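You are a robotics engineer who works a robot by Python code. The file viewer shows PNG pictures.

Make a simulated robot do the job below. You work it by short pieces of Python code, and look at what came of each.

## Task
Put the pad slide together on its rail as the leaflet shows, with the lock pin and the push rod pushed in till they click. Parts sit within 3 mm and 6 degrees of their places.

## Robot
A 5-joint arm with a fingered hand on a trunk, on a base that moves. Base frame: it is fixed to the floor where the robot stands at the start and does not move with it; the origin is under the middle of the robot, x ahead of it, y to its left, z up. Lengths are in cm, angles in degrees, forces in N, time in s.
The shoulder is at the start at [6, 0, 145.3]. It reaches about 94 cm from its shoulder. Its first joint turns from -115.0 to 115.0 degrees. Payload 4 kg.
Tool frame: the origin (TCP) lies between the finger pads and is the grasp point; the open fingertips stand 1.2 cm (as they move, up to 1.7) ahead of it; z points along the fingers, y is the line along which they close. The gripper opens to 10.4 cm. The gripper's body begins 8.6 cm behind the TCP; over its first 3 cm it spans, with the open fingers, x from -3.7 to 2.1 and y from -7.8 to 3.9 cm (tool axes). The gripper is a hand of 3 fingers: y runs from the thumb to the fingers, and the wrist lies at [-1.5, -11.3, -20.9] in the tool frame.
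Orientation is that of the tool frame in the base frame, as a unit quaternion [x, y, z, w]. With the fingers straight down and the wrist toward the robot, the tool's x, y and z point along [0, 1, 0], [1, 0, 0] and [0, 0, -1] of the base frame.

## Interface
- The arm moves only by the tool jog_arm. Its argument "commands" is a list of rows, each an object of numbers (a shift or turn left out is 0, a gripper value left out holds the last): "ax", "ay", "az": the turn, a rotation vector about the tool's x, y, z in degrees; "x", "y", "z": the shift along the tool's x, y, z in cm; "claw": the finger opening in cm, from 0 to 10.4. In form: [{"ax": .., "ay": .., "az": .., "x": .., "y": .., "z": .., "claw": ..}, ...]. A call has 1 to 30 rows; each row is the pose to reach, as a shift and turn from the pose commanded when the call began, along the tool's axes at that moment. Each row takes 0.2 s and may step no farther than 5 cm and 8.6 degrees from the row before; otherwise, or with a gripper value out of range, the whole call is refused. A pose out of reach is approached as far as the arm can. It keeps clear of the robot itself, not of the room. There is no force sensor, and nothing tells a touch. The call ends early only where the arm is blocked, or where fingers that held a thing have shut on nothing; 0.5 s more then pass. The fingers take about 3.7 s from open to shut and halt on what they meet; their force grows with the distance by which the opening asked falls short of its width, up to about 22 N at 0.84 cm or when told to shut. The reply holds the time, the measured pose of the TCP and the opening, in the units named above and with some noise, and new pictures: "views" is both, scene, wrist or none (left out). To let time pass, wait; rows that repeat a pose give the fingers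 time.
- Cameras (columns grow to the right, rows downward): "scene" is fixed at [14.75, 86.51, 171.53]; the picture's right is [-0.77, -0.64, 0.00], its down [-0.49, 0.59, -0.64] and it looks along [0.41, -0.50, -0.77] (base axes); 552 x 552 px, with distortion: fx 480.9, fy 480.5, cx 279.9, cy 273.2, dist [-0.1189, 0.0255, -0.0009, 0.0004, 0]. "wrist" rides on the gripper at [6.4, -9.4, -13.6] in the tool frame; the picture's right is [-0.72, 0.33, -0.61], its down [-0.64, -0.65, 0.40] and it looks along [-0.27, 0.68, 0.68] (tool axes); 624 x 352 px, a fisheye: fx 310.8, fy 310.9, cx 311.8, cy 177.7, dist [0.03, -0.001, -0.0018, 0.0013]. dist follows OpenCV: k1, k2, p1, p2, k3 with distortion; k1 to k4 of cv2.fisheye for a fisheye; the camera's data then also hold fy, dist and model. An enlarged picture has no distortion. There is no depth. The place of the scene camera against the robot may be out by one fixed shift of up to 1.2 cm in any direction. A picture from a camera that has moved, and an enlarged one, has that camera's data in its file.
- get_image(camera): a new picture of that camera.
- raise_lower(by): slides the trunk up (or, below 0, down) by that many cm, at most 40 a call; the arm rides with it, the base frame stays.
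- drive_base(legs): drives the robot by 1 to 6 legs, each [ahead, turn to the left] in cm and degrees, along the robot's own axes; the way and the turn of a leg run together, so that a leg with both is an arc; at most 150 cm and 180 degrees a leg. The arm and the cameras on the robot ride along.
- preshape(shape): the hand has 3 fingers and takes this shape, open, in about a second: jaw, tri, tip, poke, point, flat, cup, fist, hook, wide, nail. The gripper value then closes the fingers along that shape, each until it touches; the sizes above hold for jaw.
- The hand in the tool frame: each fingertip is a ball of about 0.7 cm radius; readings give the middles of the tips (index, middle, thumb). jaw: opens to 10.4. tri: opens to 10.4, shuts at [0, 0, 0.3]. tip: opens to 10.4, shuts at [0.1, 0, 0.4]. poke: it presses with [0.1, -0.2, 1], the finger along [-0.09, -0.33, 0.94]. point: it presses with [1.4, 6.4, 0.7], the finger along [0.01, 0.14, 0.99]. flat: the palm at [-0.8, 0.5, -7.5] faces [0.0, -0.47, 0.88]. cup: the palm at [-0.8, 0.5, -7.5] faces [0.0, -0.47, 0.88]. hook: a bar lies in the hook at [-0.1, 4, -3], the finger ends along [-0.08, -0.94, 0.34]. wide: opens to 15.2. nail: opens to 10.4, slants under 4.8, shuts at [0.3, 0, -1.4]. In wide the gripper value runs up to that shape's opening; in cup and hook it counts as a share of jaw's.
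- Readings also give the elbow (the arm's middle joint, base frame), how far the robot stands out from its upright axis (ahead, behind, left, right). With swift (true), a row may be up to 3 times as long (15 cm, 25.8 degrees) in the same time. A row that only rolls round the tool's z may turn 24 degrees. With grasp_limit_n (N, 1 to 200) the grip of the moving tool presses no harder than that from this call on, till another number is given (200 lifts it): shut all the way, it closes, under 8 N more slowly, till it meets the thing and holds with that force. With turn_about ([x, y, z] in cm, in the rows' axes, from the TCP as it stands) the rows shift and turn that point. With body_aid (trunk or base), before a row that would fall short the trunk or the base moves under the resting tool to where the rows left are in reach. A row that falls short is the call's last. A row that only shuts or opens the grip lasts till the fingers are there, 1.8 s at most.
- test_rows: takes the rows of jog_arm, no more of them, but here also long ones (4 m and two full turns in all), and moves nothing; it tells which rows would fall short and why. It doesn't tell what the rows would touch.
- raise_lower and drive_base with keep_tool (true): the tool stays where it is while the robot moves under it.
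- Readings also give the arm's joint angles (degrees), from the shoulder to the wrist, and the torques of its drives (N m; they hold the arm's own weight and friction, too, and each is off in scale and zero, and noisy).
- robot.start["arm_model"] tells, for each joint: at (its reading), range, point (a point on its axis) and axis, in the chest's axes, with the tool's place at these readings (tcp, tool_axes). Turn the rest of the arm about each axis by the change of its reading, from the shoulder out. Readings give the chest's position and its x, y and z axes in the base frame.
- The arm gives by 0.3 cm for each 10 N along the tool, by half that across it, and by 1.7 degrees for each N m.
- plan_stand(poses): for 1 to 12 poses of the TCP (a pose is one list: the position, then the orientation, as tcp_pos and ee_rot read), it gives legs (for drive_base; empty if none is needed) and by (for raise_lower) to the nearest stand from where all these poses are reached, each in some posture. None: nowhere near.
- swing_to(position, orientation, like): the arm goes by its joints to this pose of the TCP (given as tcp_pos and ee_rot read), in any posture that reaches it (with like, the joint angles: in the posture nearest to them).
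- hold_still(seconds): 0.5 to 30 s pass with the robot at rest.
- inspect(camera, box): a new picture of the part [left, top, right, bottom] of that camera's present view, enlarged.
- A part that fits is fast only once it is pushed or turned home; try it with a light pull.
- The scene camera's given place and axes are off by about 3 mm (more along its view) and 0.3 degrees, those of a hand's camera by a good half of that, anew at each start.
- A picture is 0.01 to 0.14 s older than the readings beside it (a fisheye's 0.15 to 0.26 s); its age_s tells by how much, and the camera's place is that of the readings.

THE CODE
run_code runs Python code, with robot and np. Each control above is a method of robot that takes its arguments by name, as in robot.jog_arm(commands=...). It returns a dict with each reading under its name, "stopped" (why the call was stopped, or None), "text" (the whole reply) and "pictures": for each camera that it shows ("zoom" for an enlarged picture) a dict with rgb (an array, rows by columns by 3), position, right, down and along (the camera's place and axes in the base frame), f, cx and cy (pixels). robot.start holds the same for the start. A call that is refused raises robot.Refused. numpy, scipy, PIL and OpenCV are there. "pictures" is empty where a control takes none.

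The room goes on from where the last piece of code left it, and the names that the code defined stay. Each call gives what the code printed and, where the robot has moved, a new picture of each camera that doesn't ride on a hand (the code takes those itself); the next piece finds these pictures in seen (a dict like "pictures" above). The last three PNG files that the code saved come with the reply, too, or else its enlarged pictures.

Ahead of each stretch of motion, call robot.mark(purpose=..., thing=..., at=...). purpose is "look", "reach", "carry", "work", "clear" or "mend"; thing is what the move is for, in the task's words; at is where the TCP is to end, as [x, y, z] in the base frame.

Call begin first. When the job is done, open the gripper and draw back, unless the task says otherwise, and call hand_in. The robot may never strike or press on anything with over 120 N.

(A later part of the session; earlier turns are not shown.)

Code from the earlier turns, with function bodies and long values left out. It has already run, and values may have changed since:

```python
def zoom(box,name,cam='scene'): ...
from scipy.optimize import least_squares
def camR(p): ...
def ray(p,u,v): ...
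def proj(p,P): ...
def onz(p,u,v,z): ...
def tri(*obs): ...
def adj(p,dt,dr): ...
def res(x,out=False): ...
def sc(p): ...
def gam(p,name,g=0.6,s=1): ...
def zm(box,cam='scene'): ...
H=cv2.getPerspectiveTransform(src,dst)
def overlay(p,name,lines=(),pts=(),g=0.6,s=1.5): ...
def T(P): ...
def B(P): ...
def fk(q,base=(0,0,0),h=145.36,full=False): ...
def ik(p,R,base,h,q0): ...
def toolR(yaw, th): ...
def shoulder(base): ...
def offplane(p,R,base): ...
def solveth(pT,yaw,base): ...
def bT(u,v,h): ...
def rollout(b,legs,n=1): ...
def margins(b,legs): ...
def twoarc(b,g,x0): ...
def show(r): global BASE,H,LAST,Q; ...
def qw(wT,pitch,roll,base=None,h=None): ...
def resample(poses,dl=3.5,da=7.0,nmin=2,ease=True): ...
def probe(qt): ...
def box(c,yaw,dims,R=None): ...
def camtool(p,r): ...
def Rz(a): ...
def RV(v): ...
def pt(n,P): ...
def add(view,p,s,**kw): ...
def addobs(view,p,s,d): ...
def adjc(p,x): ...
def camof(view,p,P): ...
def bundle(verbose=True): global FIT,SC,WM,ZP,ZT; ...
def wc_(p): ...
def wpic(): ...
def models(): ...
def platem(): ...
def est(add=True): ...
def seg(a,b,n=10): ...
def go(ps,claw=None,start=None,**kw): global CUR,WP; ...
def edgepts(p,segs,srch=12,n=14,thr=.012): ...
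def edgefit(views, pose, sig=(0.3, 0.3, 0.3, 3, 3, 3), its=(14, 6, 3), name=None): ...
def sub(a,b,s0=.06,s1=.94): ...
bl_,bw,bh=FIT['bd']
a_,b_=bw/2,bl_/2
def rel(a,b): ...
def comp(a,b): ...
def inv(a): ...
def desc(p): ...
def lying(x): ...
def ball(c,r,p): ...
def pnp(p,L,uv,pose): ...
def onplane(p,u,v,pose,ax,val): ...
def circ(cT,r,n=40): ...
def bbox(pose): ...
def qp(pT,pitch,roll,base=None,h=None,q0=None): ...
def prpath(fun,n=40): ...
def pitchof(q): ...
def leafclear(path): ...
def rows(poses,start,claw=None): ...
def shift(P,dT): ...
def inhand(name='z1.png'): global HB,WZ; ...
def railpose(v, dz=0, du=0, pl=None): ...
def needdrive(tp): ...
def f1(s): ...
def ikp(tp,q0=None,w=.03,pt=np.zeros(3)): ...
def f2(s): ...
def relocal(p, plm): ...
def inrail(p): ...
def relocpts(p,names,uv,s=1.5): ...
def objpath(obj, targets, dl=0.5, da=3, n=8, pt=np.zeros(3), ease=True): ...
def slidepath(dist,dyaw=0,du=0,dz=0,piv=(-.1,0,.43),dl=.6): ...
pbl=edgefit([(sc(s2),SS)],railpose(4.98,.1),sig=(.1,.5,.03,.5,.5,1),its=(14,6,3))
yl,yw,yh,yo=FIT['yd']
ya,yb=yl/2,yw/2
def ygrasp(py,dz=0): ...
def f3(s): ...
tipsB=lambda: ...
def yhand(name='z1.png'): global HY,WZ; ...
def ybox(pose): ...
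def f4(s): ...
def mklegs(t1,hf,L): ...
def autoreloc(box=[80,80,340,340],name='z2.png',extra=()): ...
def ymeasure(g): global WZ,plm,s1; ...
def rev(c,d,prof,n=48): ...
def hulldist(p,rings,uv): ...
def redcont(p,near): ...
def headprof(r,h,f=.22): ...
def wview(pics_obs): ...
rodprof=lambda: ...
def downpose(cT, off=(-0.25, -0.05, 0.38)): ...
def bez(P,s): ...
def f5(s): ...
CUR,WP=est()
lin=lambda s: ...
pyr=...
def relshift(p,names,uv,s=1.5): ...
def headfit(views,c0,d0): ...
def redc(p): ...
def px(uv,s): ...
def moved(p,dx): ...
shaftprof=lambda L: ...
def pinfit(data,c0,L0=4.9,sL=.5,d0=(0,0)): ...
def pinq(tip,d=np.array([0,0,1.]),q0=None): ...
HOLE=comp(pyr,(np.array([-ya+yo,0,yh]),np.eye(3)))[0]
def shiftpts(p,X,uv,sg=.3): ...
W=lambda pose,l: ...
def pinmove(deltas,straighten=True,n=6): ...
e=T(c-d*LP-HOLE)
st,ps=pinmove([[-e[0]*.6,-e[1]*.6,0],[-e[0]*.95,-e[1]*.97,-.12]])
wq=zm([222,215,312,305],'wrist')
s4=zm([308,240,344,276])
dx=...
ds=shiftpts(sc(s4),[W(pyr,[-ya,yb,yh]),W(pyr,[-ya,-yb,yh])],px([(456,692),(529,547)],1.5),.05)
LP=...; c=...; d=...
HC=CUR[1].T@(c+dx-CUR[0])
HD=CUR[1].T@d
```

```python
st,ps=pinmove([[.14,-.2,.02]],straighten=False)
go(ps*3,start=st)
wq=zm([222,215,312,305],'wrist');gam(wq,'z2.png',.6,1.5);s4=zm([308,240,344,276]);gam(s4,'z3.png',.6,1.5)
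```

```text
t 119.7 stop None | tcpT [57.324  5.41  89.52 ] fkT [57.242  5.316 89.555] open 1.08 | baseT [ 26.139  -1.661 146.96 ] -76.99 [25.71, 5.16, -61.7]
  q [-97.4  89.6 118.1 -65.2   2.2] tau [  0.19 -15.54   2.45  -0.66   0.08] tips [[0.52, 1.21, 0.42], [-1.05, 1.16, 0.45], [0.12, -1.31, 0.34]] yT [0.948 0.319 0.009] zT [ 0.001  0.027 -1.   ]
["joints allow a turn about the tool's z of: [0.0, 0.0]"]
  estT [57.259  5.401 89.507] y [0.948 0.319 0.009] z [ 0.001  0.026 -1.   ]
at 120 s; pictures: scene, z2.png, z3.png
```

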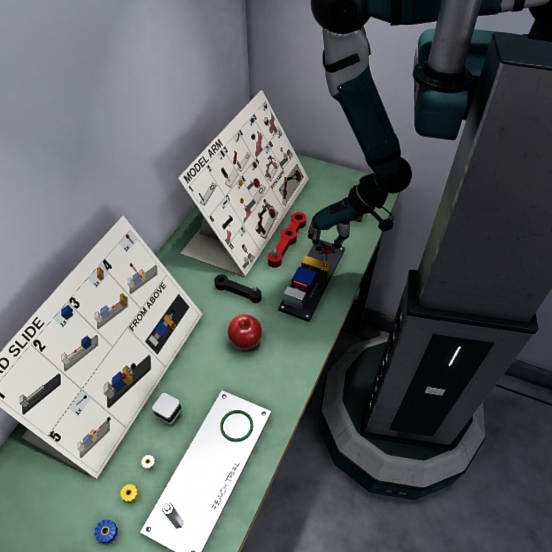

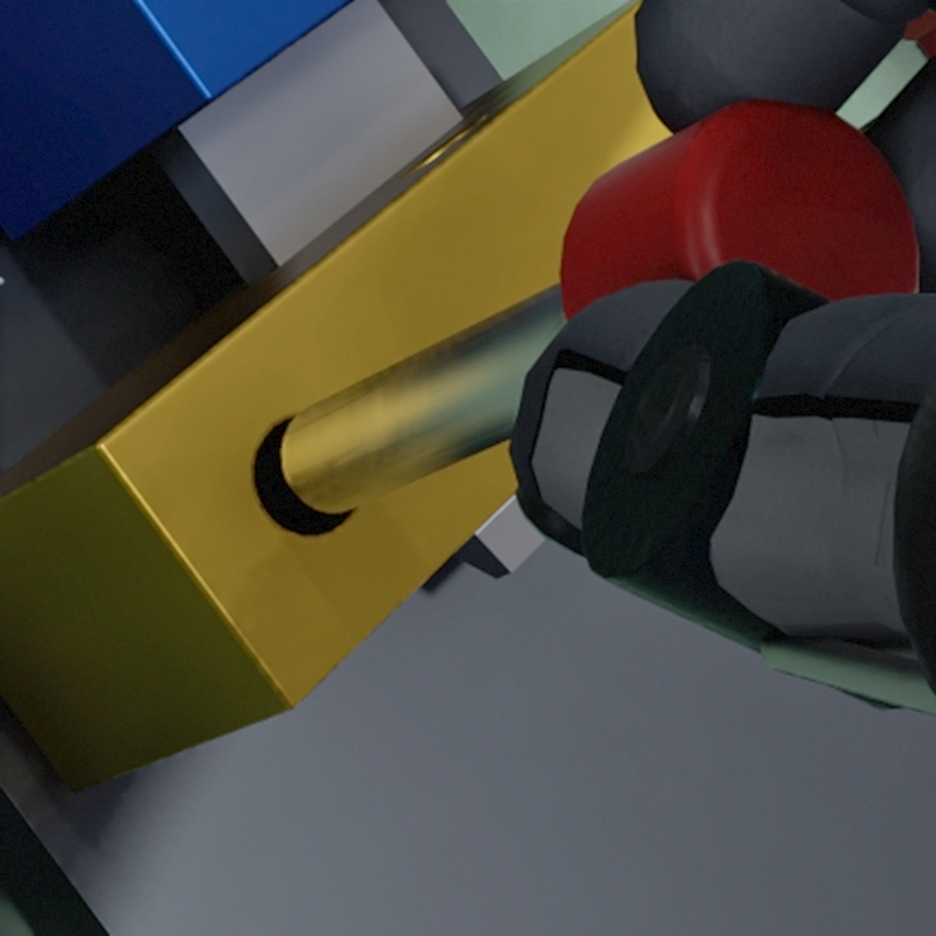

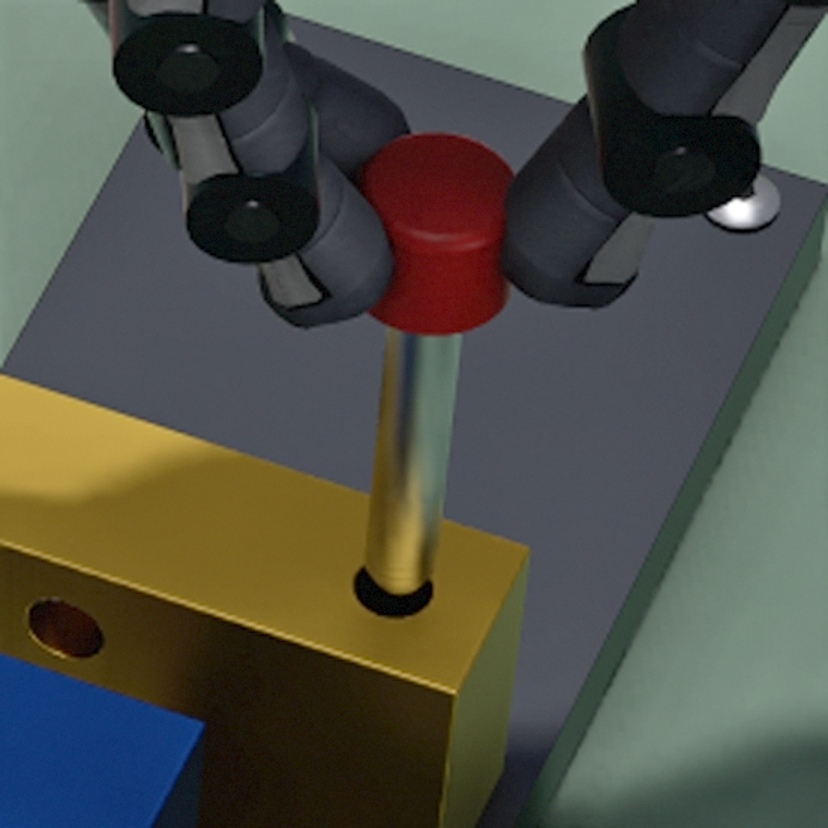

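```python
robot.mark(purpose='work',thing='lock pin',at=[float(a) for a in CUR[0]-[0,0,5.1]])
ZS=CUR[0][2]
go([shift(CUR,[0,0,-z]) for z in(.2,.45,.8,1.3,1.9,2.5,3.1,3.5,3.8,3.8)])
PW=[222,195,332,305];PSB=[305,236,355,286]
wq=zm(PW,'wrist');gam(wq,'z2.png',.6,1.5);s4=zm(PSB);overlay(sc(s4),'z3.png',ybox(pyr)[4:8],s=1.5)
```

```text
t 122.1 stop None | tcpT [57.262  5.219 85.95 ] fkT [57.343  5.46  86.03 ] open 1.05 | baseT [ 26.12   -1.501 146.99 ] -76.99 [25.71, 5.16, -61.7]
  q [-97.3  95.4 111.4 -64.6   2.2] tau [ -0.29 -12.81   1.87  -0.05   0.04] tips [[0.53, 1.21, 0.28], [-1.06, 0.99, 0.25], [0.0, -1.29, 0.33]] yT [0.947 0.32  0.013] zT [ 0.005  0.026 -1.   ]
["joints allow a turn about the tool's z of: [0.0, 0.0]"]
  estT [57.281  5.411 85.987] y [0.948 0.319 0.013] z [ 0.005  0.026 -1.   ]
at 122 s; pictures: scene, z2.png, z3.png
```

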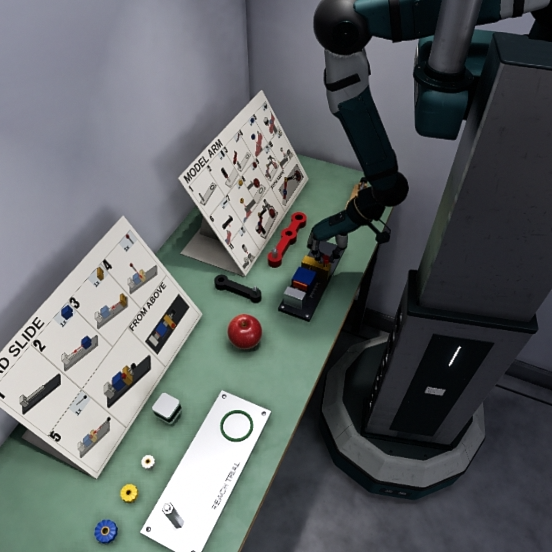

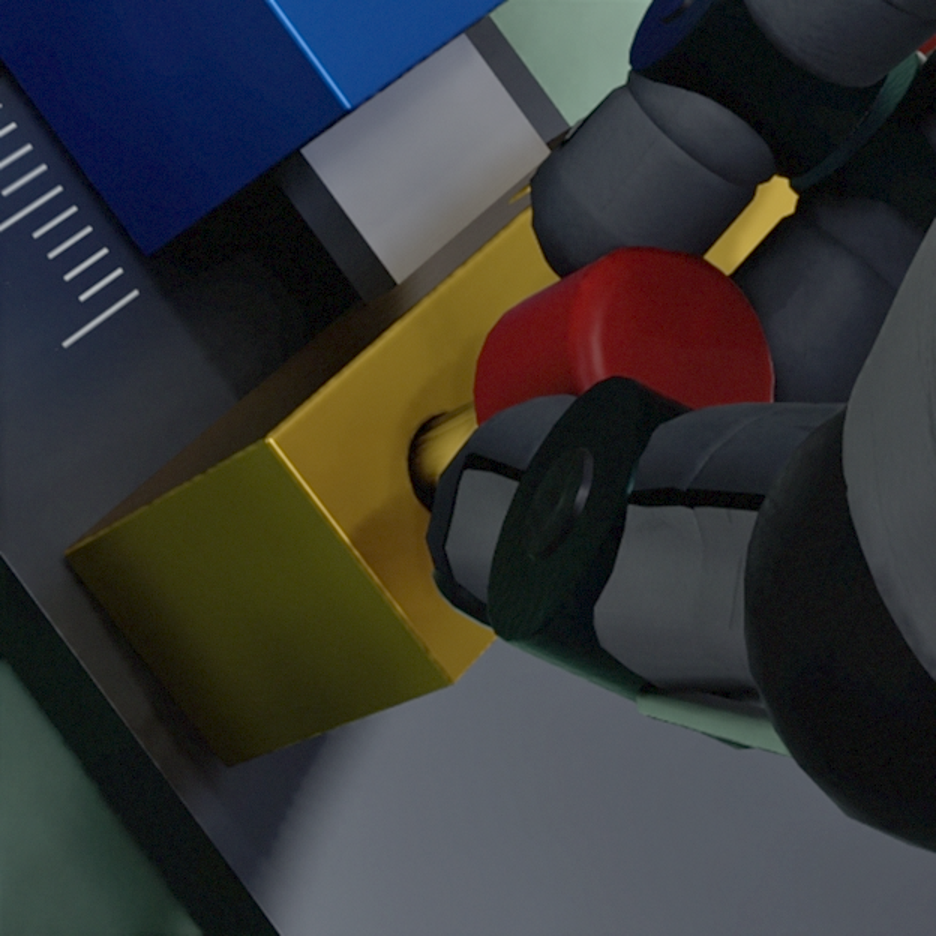

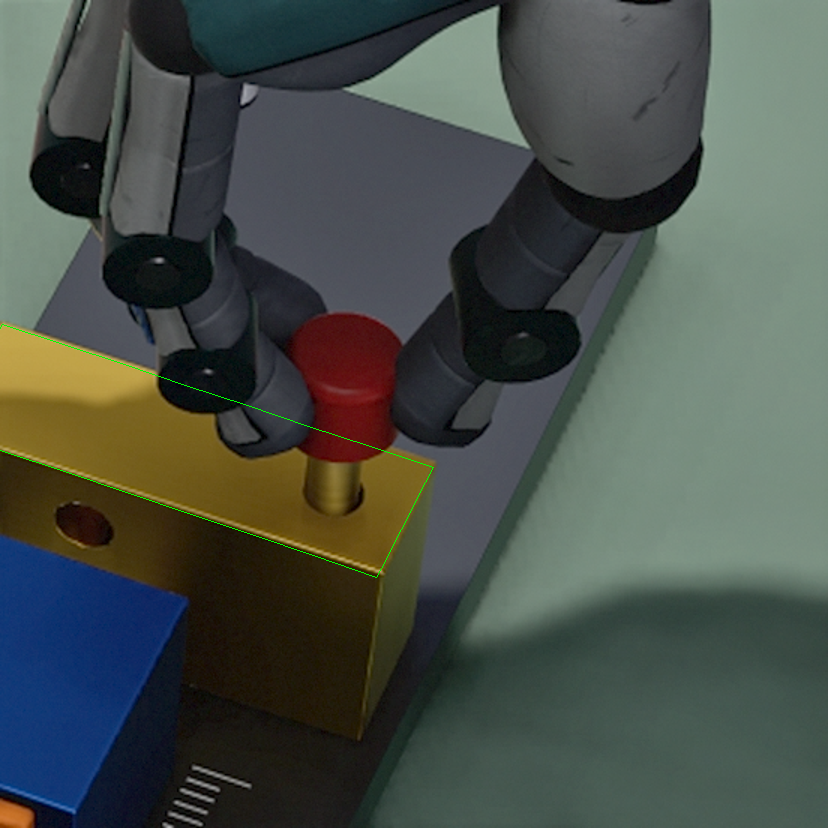

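```python
def headgap():
    p=sc(zm(PSB));cn=redcont(p,HOLE+[0,0,1.5]);c=proj(p,HOLE+[0,0,1.2])[0];cn=cn[np.abs(cn[:,0]-cn[:,0].mean())<19]
    s=least_squares(lambda x:np.r_[hulldist(p,rev(HOLE+B([x[1],-.05,x[0]]),[0,0,1],headprof(.885,1.43)),cn)+.5,x[1]/.1],[1,0],loss='soft_l1');print('  head gap',s.x);return s.x[0],p
headgap()
go([shift(CUR,[-.03,0,-z]) for z in(.2,.4,.6,.6,.6)])
g_,p=headgap();overlay(p,'z3.png',ybox(pyr)[4:8],s=1.5);wq=zm(PW,'wrist');gam(wq,'z2.png',.6,1.5)
```

```text
head gap [1.693 0.007]
t 123.2 stop None | tcpT [57.343  5.29  85.36 ] fkT [57.295  5.453 85.425] open 1.06 | baseT [ 26.135  -1.484 146.99 ] -76.99 [25.71, 5.16, -61.7]
  q [-97.3  96.4 110.3 -64.5   2.2] tau [  0.43 -12.78   1.96   0.02  -0.02] tips [[0.53, 1.21, 0.28], [-1.06, 0.99, 0.25], [0.0, -1.29, 0.33]] yT [0.948 0.319 0.015] zT [ 0.006  0.027 -1.   ]
["joints allow a turn about the tool's z of: [0.0, 0.0]"]
  estT [57.228  5.31  85.312] y [0.948 0.317 0.013] z [ 0.005  0.028 -1.   ]
  head gap [1.13 0.  ]
at 123 s; pictures: scene, z3.png, z2.png
```

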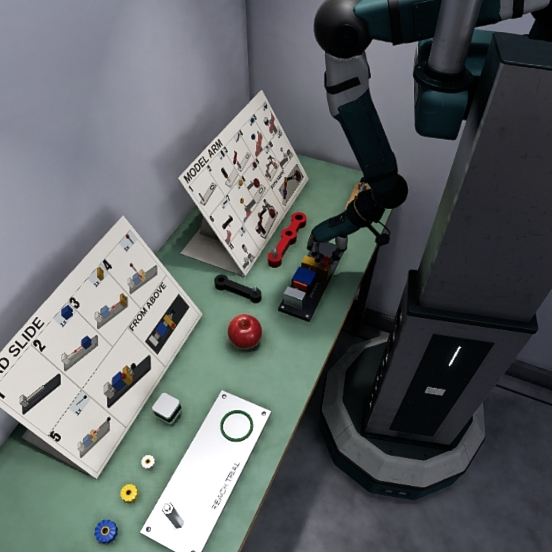

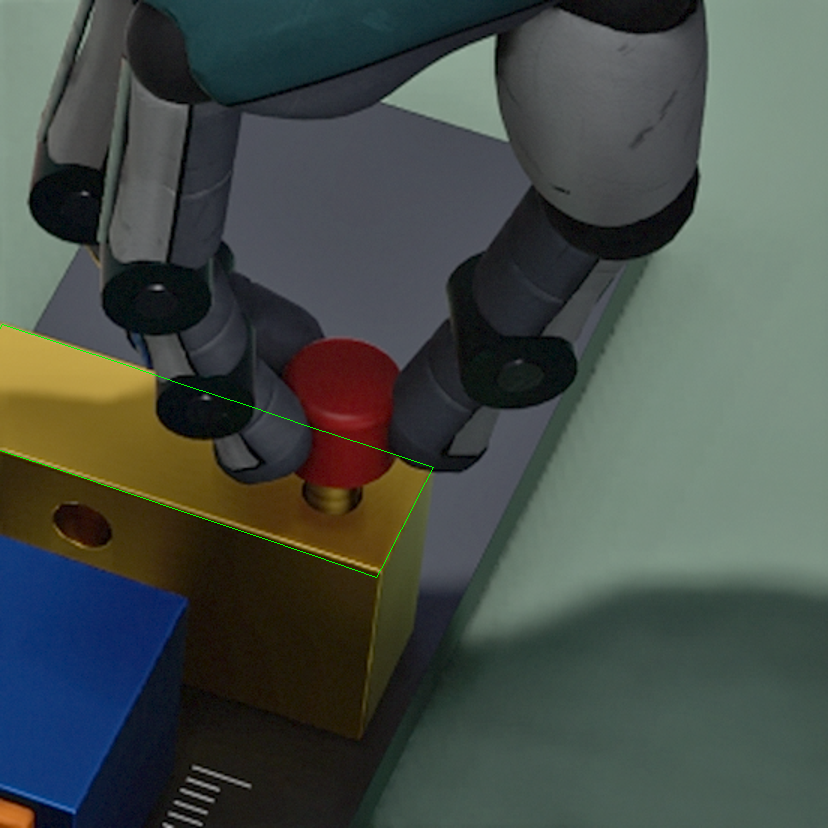

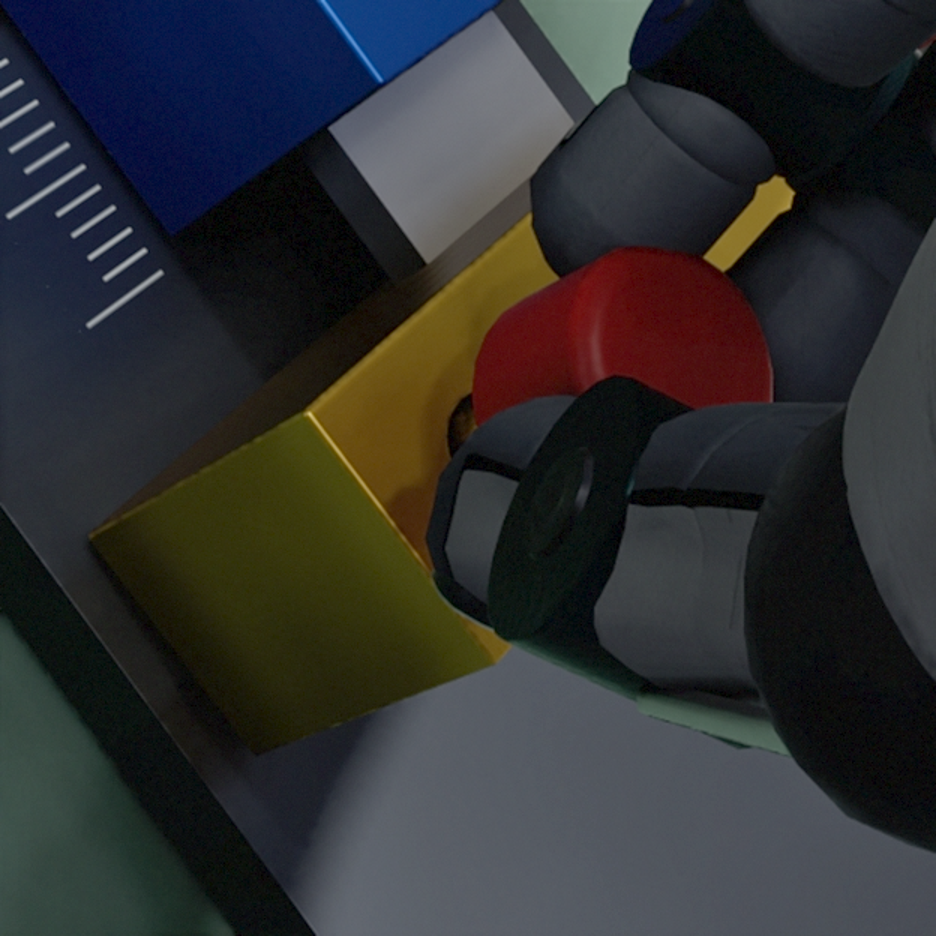

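```python
go([shift(CUR,[0,0,-z]) for z in(.2,.45,.7,.95,1.15,1.15,1.15)])
g_,p=headgap();overlay(p,'z3.png',ybox(pyr)[4:8]+rev(HOLE+B([0,-.05,0]),[0,0,1],[(0,.885)]),s=2);wq=zm(PW,'wrist');gam(wq,'z2.png',.6,1.5)
```

```text
t 124.6 stop None | tcpT [57.379  5.27  84.31 ] fkT [57.296  5.472 84.384] open 1.06 | baseT [ 26.106  -1.476 147.   ] -76.99 [25.7, 5.16, -61.7]
  q [-97.3  98.1 108.2 -64.2   2.2] tau [  0.7  -11.47   2.56   0.59  -0.08] tips [[0.53, 1.21, 0.28], [-1.06, 0.99, 0.25], [0.0, -1.29, 0.33]] yT [0.948 0.319 0.016] zT [ 0.008  0.029 -1.   ]
["joints allow a turn about the tool's z of: [0.0, 0.0]"]
  estT [57.197  5.436 84.336] y [0.948 0.318 0.018] z [ 0.009  0.029 -1.   ]
  head gap [-0.065 -0.062]
at 125 s; pictures: scene, z3.png, z2.png
```

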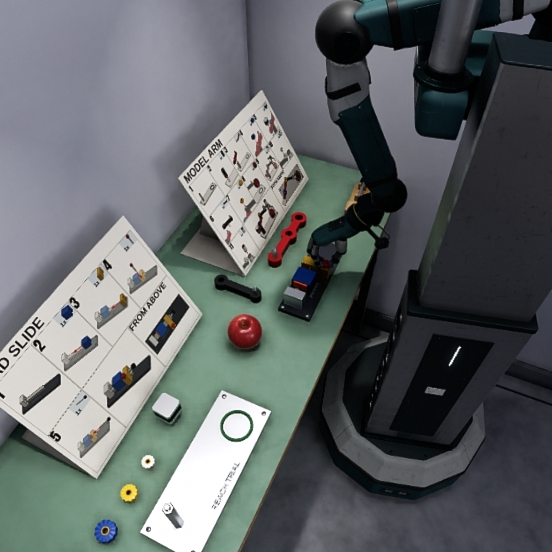

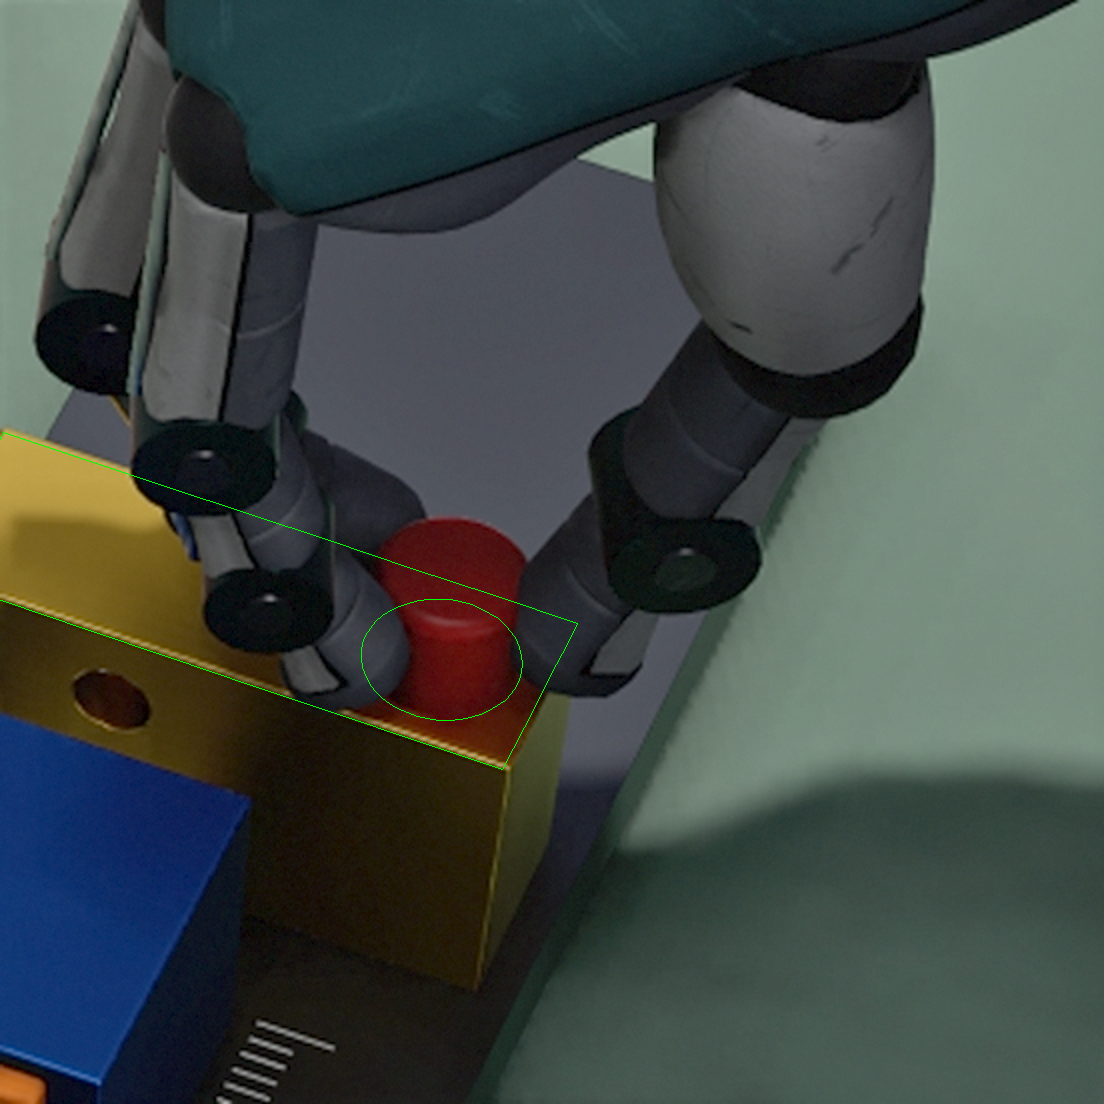

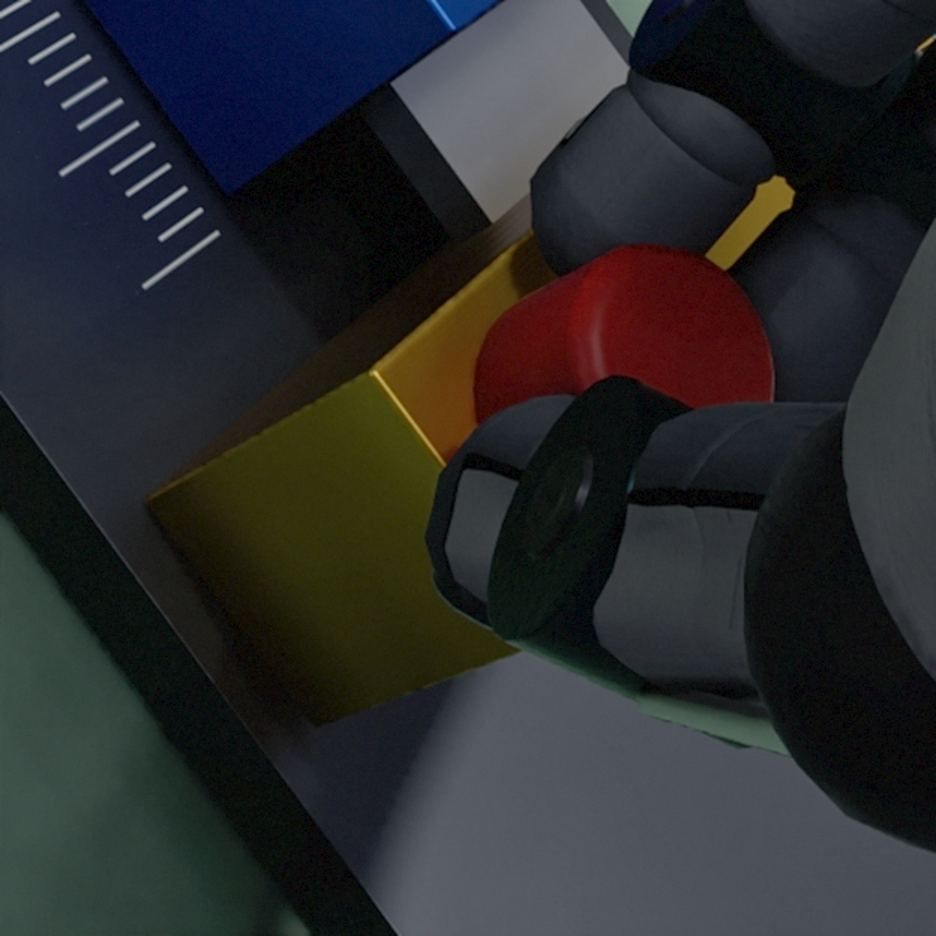

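```python
def headtop(n=3):
    o=[]
    for i in range(n):
        p=zm(PSB);a=p['rgb'].astype(float);r=(a[...,0]-a[...,2])[235:285,220:236].mean(1);mid=(r[:5].mean()+r[-8:].mean())/2;j=np.argmax(r>mid);o.append(235+j-1+(mid-r[j-1])/(r[j]-r[j-1]))
    return np.mean(o),sc(p)
h0,p=headtop();k=(proj(p,HOLE)-proj(p,HOLE+[0,0,1]))[0,1];print(h0,k)
go([shift(CUR,[0,0,-z]) for z in(.15,.3,.45,.45,.45,.45)])
h1,p=headtop();print(h1,(h1-h0)/k);overlay(p,'z3.png',ybox(pyr)[4:8]+rev(HOLE+B([0,-.05,0]),[0,0,1],[(0,.885)]),s=2);wq=zm(PW,'wrist');gam(wq,'z2.png',.6,1.5)
```

```text
257.68787878348536 30.136469645353372
t 125.9 stop None | tcpT [57.287  5.16  84.16 ] fkT [57.482  5.203 84.297] open 1.16 | baseT [ 26.208  -1.711 147.03 ] -77.0 [25.71, 5.15, -61.7]
  q [-97.2  98.3 107.9 -64.2   2.2] tau [ 0.12 -9.59  0.72  1.45 -0.12] tips [[0.71, 1.12, 0.35], [-1.06, 0.99, 0.25], [0.08, -1.3, 0.29]] yT [0.948 0.317 0.017] zT [ 0.009  0.027 -1.   ]
["joints allow a turn about the tool's z of: [0.0, 0.0]"]
  estT [57.251  5.256 84.248] y [0.948 0.317 0.018] z [ 0.01   0.027 -1.   ]
259.47522971313725 0.059308570336389026
at 126 s; pictures: scene, z3.png, z2.png
```

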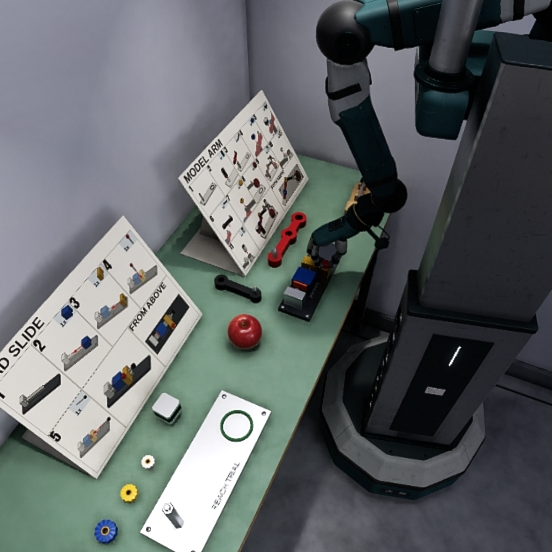

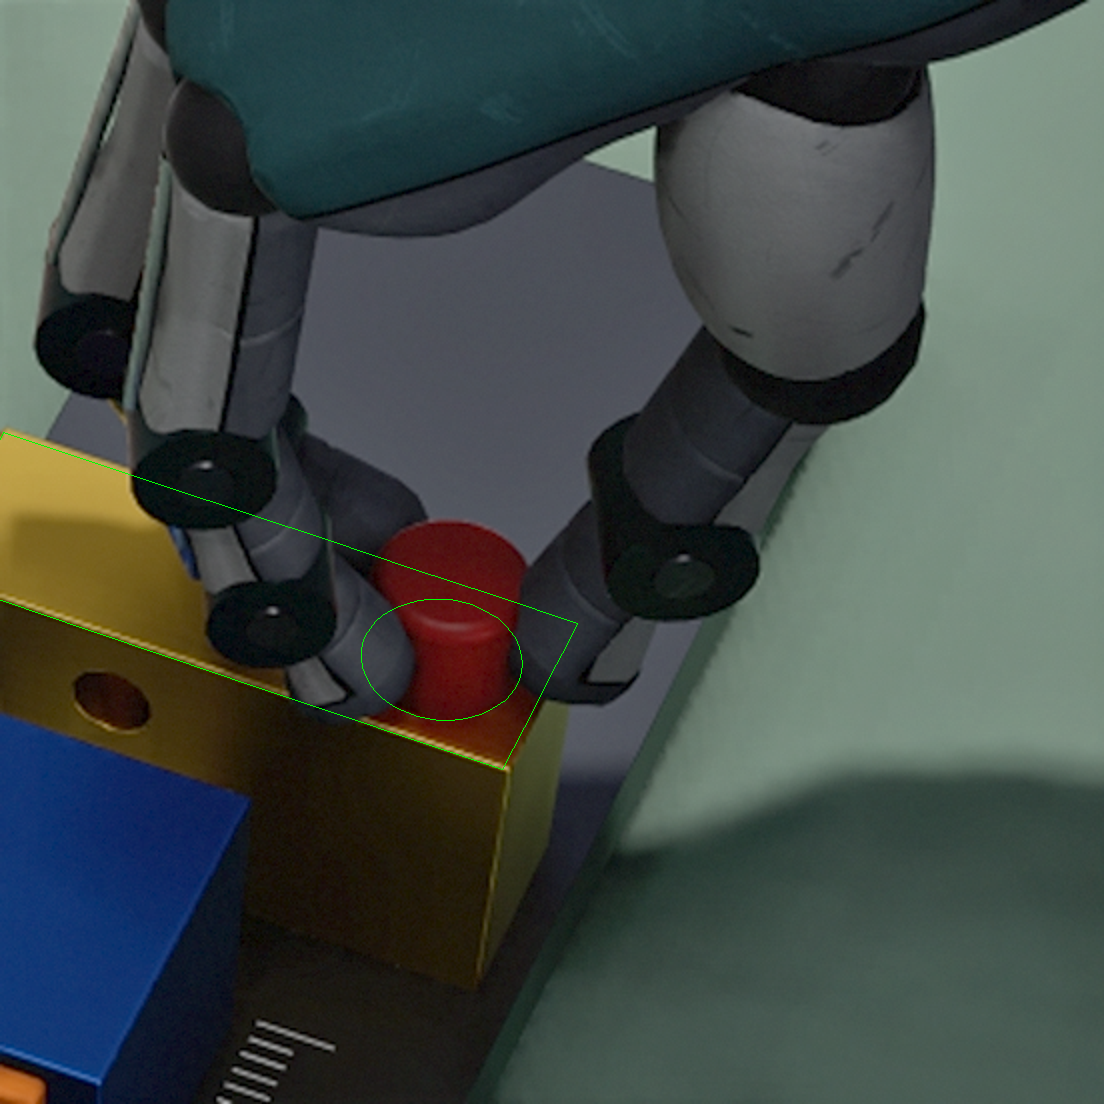

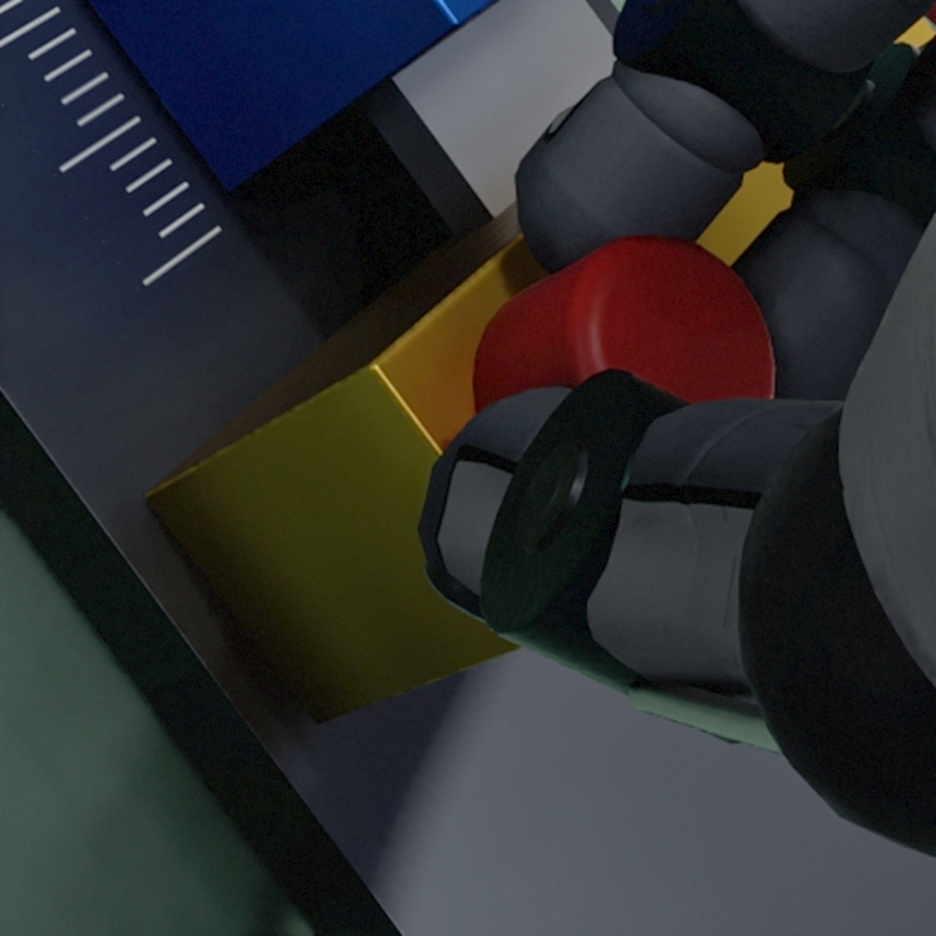

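```python
pw=wc_(wq)
dx=shiftpts(pw,[W(pyr,[-ya,yb,yh])]*2+[W(pyr,[-ya,yb,0]),W(pyr,[-ya,-yb,0])],px([(374,364)]*2+[(145,495),(318,723)],1.5))
ds=shiftpts(p,[W(pyr,[-ya,yb,yh])],px([(508,768)],2),.05)
c,d,_=pinfit([(moved(pw,dx),[],px([(473,385),(484,330),(510,300),(570,266),(640,236),(700,246),(755,305),(774,380)],1.5)),
 (moved(p,ds),[],px([(378,560),(400,534),(450,520),(495,531),(524,560),(445,713)],2))],HOLE+[0,0,.1],LP,.1)
print(T(c-HOLE))
s5=zm([316,255,338,277]);gam(s5,'z1.png',.5,2)
```

```text
shift [ 0.186 -0.158 -0.252] 5.1
  shift [-0.041 -0.027  0.013] 0.4
  pinfit [57.358  5.251 83.221] tilt [ 0.753 -1.881] L 4.91 res 3.2 sd [0.036 0.014 0.018 0.043 0.018 0.1  ]
[0.011 0.014 0.087]
at 126 s; pictures: z1.png
```

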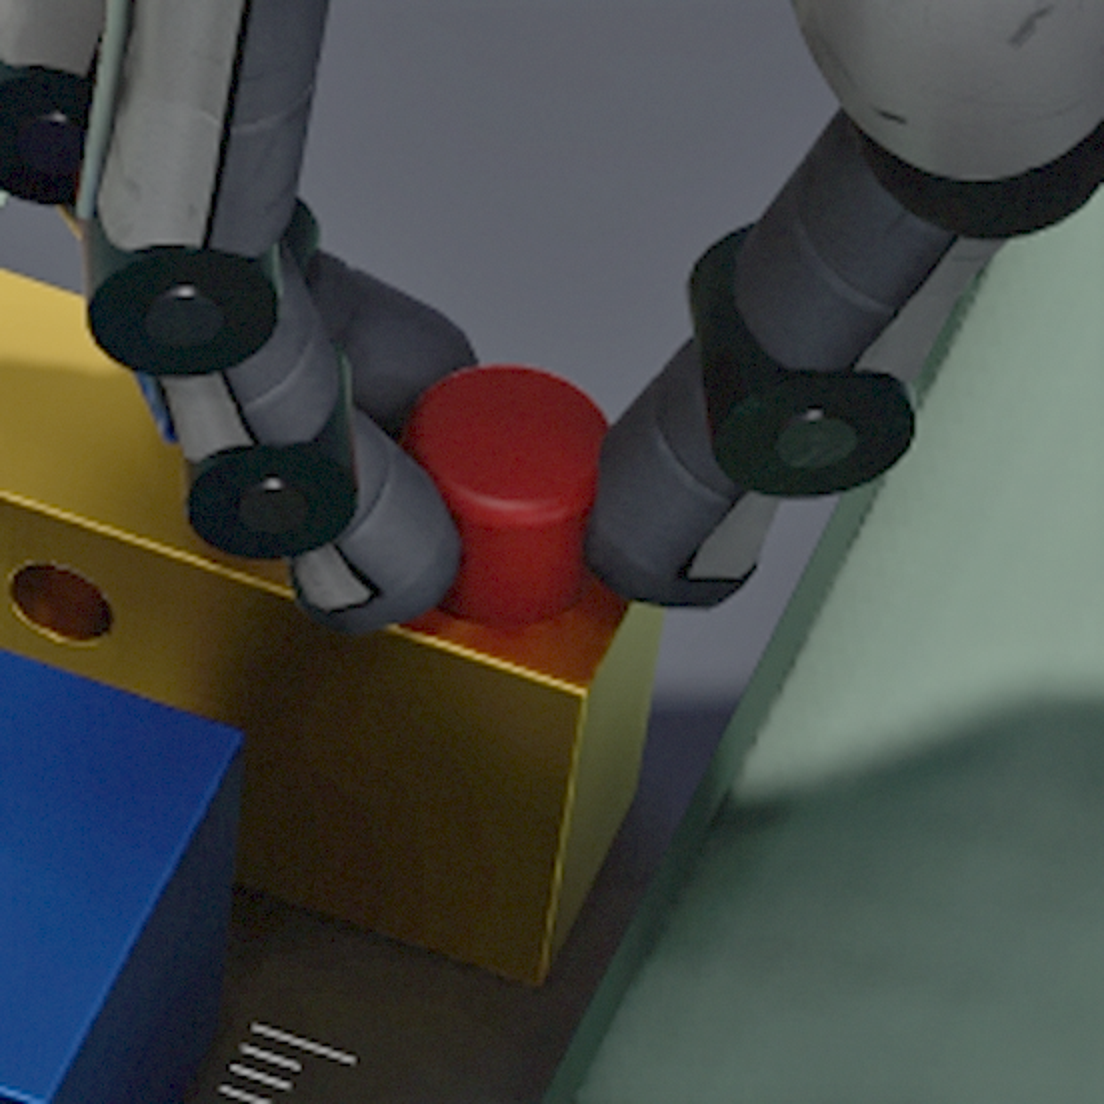

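```python
go([shift(CUR,[0,0,-z]) for z in(.15,.3,.3,.3)])
h2,p=headtop();print(h2,(h2-h1)/k);gam(p,'z1.png',.6,1.5)
go([shift(CUR,[0,0,z]) for z in(.3,.6,.85,1.05,1.2,1.2,1.2)])
h3,p=headtop();print(h3,(h3-h2)/k);gam(p,'z2.png',.6,1.5);wq=zm(PW,'wrist');gam(wq,'z3.png',.6,1.2)
```

```text
t 126.8 stop None | tcpT [57.285  5.151 84.13 ] fkT [57.437  5.21  84.245] open 1.19 | baseT [ 26.179  -1.703 147.03 ] -76.99 [25.7, 5.16, -61.7]
  q [-97.2  98.5 107.8 -64.5   2.2] tau [ 0.35 -6.23  1.45  2.35 -0.22] tips [[0.71, 1.12, 0.35], [-1.06, 0.99, 0.25], [0.08, -1.3, 0.29]] yT [0.948 0.319 0.023] zT [ 0.015  0.027 -1.   ]
["joints allow a turn about the tool's z of: [0.0, 0.0]"]
  estT [57.259  5.392 84.201] y [0.948 0.317 0.022] z [ 0.014  0.029 -0.999]
259.4131159066447 -0.00206108436799394
t 128.4 stop None | tcpT [57.309  5.165 84.42 ] fkT [57.264  5.265 84.409] open 1.02 | baseT [ 26.113  -1.603 146.91 ] -76.99 [25.71, 5.15, -61.7]
  q [-97.2  97.9 108.5 -64.2   2.1] tau [  0.17 -16.56   1.88  -1.35   0.08] tips [[0.76, 1.21, 0.45], [-1.18, 0.93, 0.45], [0.14, -1.27, 0.13]] yT [0.948 0.317 0.014] zT [ 0.005  0.028 -1.   ]
["joints allow a turn about the tool's z of: [0.0, 0.0]"]
  estT [57.328  5.424 84.51 ] y [0.948 0.319 0.013] z [ 0.005  0.025 -1.   ]
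257.56074541578704 -0.061466074581939686
at 128 s; pictures: scene, z1.png, z2.png, z3.png
```

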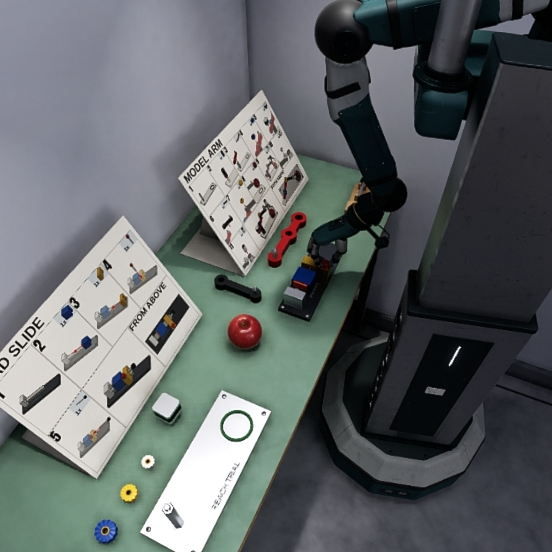

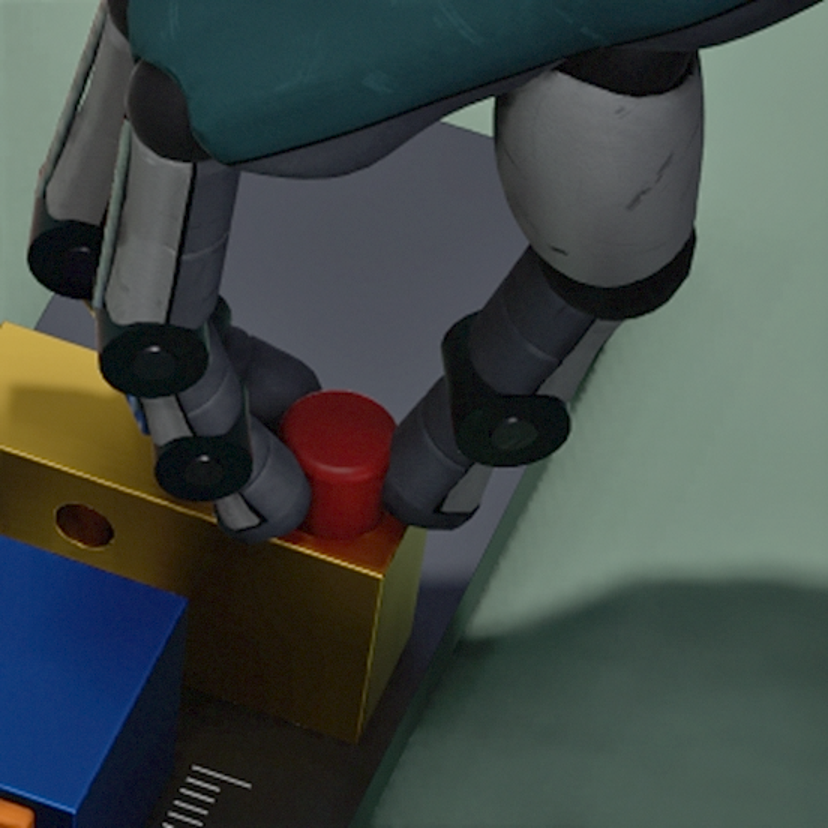

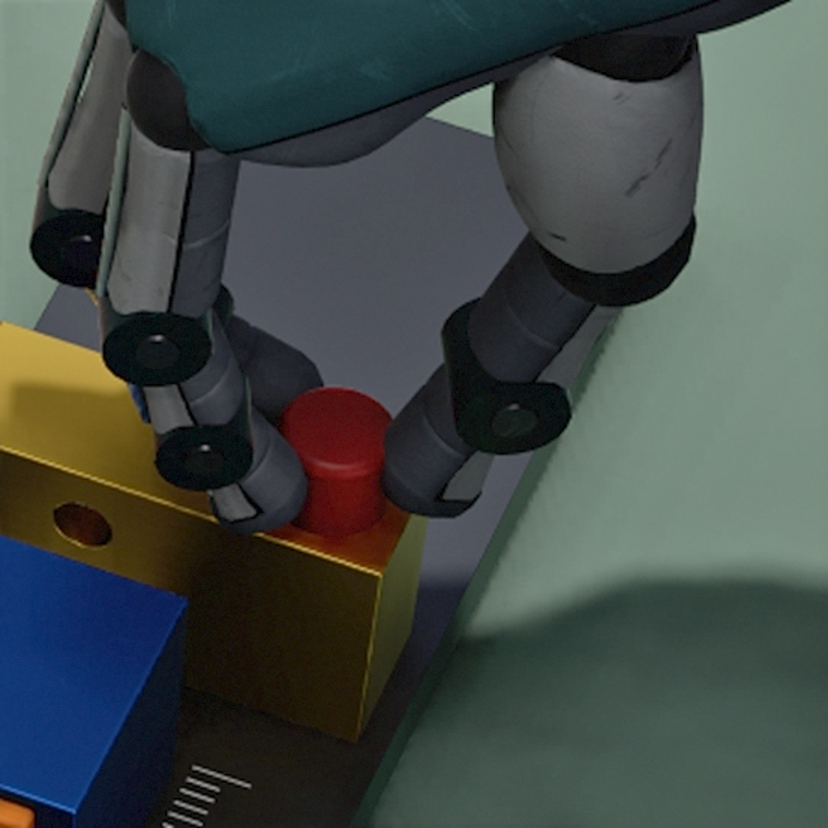

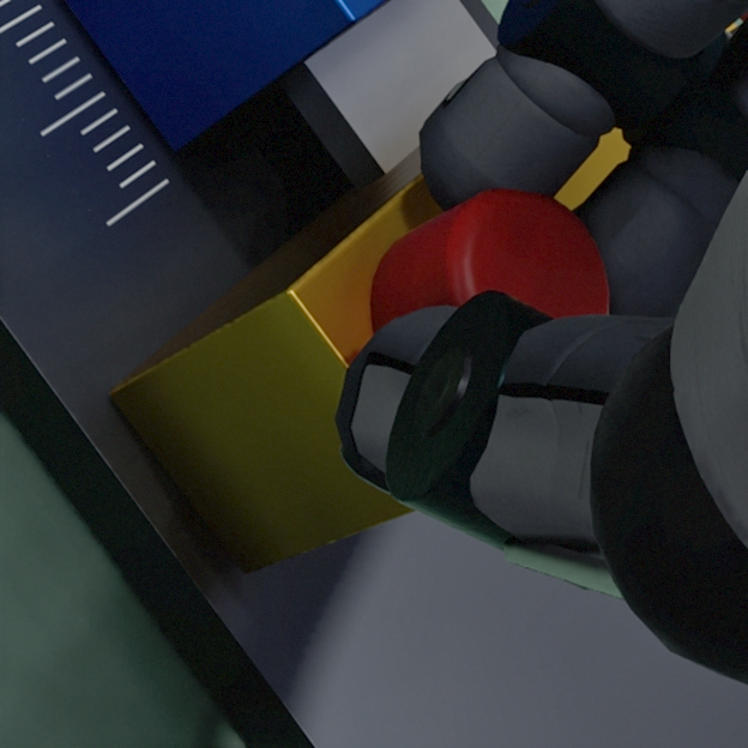

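```python
go([shift(CUR,[0,0,z]) for z in(.1,.18,.18,.18)])
h4,p=headtop();print(h4,(h4-h2)/k);gam(p,'z2.png',.6,1.5)
```

```text
t 129.3 stop None | tcpT [57.328  5.16  84.47 ] fkT [57.288  5.267 84.476] open 0.96 | baseT [ 26.123  -1.605 146.92 ] -76.99 [25.71, 5.16, -61.7]
  q [-97.2  97.8 108.6 -64.2   2.1] tau [  0.12 -16.95   2.31  -1.46   0.15] tips [[0.76, 1.21, 0.45], [-1.18, 0.93, 0.45], [0.14, -1.27, 0.13]] yT [0.948 0.317 0.014] zT [ 0.005  0.028 -1.   ]
["joints allow a turn about the tool's z of: [0.0, 0.0]"]
  estT [57.348  5.412 84.549] y [0.948 0.319 0.013] z [ 0.006  0.026 -1.   ]
256.8508790518619 -0.08502113502129614
at 129 s; pictures: scene, z2.png
```

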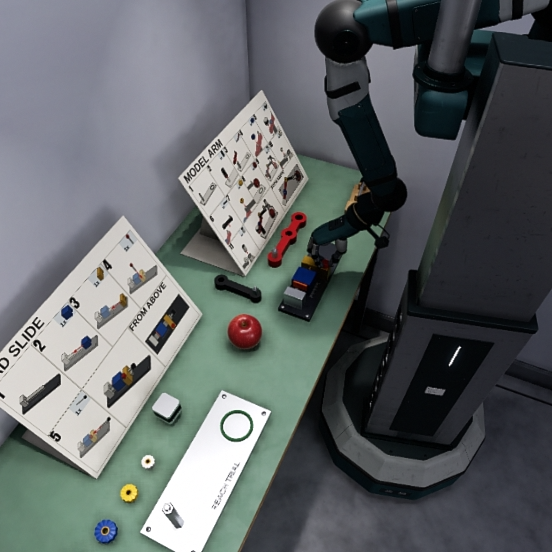

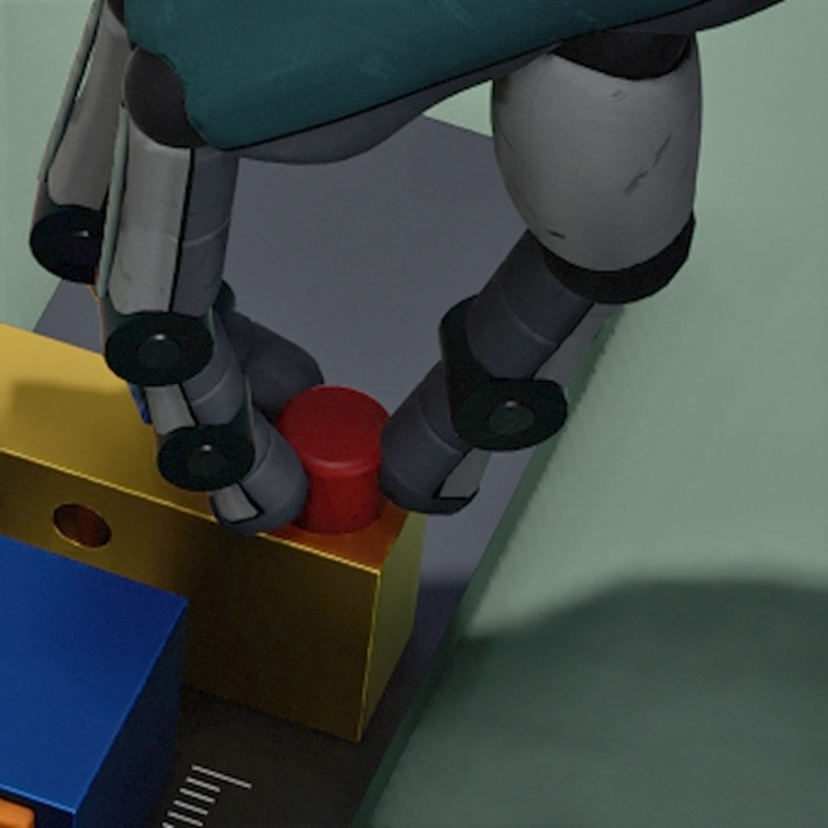

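```python
go([shift(CUR,[0,0,z]) for z in(.12,.25,.25,.25)])
h5,p=headtop();print(h5,(h5-h2)/k);gam(p,'z2.png',.6,1.5)
```

```text
t 130.2 stop None | tcpT [57.505  5.277 84.65 ] fkT [57.249  5.247 84.651] open 0.95 | baseT [ 26.133  -1.608 146.92 ] -76.99 [25.71, 5.16, -61.7]
  q [-97.2  97.5 109.  -64.2   2.1] tau [  0.38 -17.95   1.87  -1.55   0.21] tips [[0.76, 1.21, 0.45], [-1.18, 0.93, 0.45], [0.14, -1.27, 0.13]] yT [0.948 0.317 0.014] zT [ 0.005  0.028 -1.   ]
["joints allow a turn about the tool's z of: [0.0, 0.0]"]
  estT [57.33   5.265 84.699] y [0.948 0.318 0.012] z [ 0.004  0.026 -1.   ]
250.7601075529678 -0.2871274723119752
at 130 s; pictures: scene, z2.png
```

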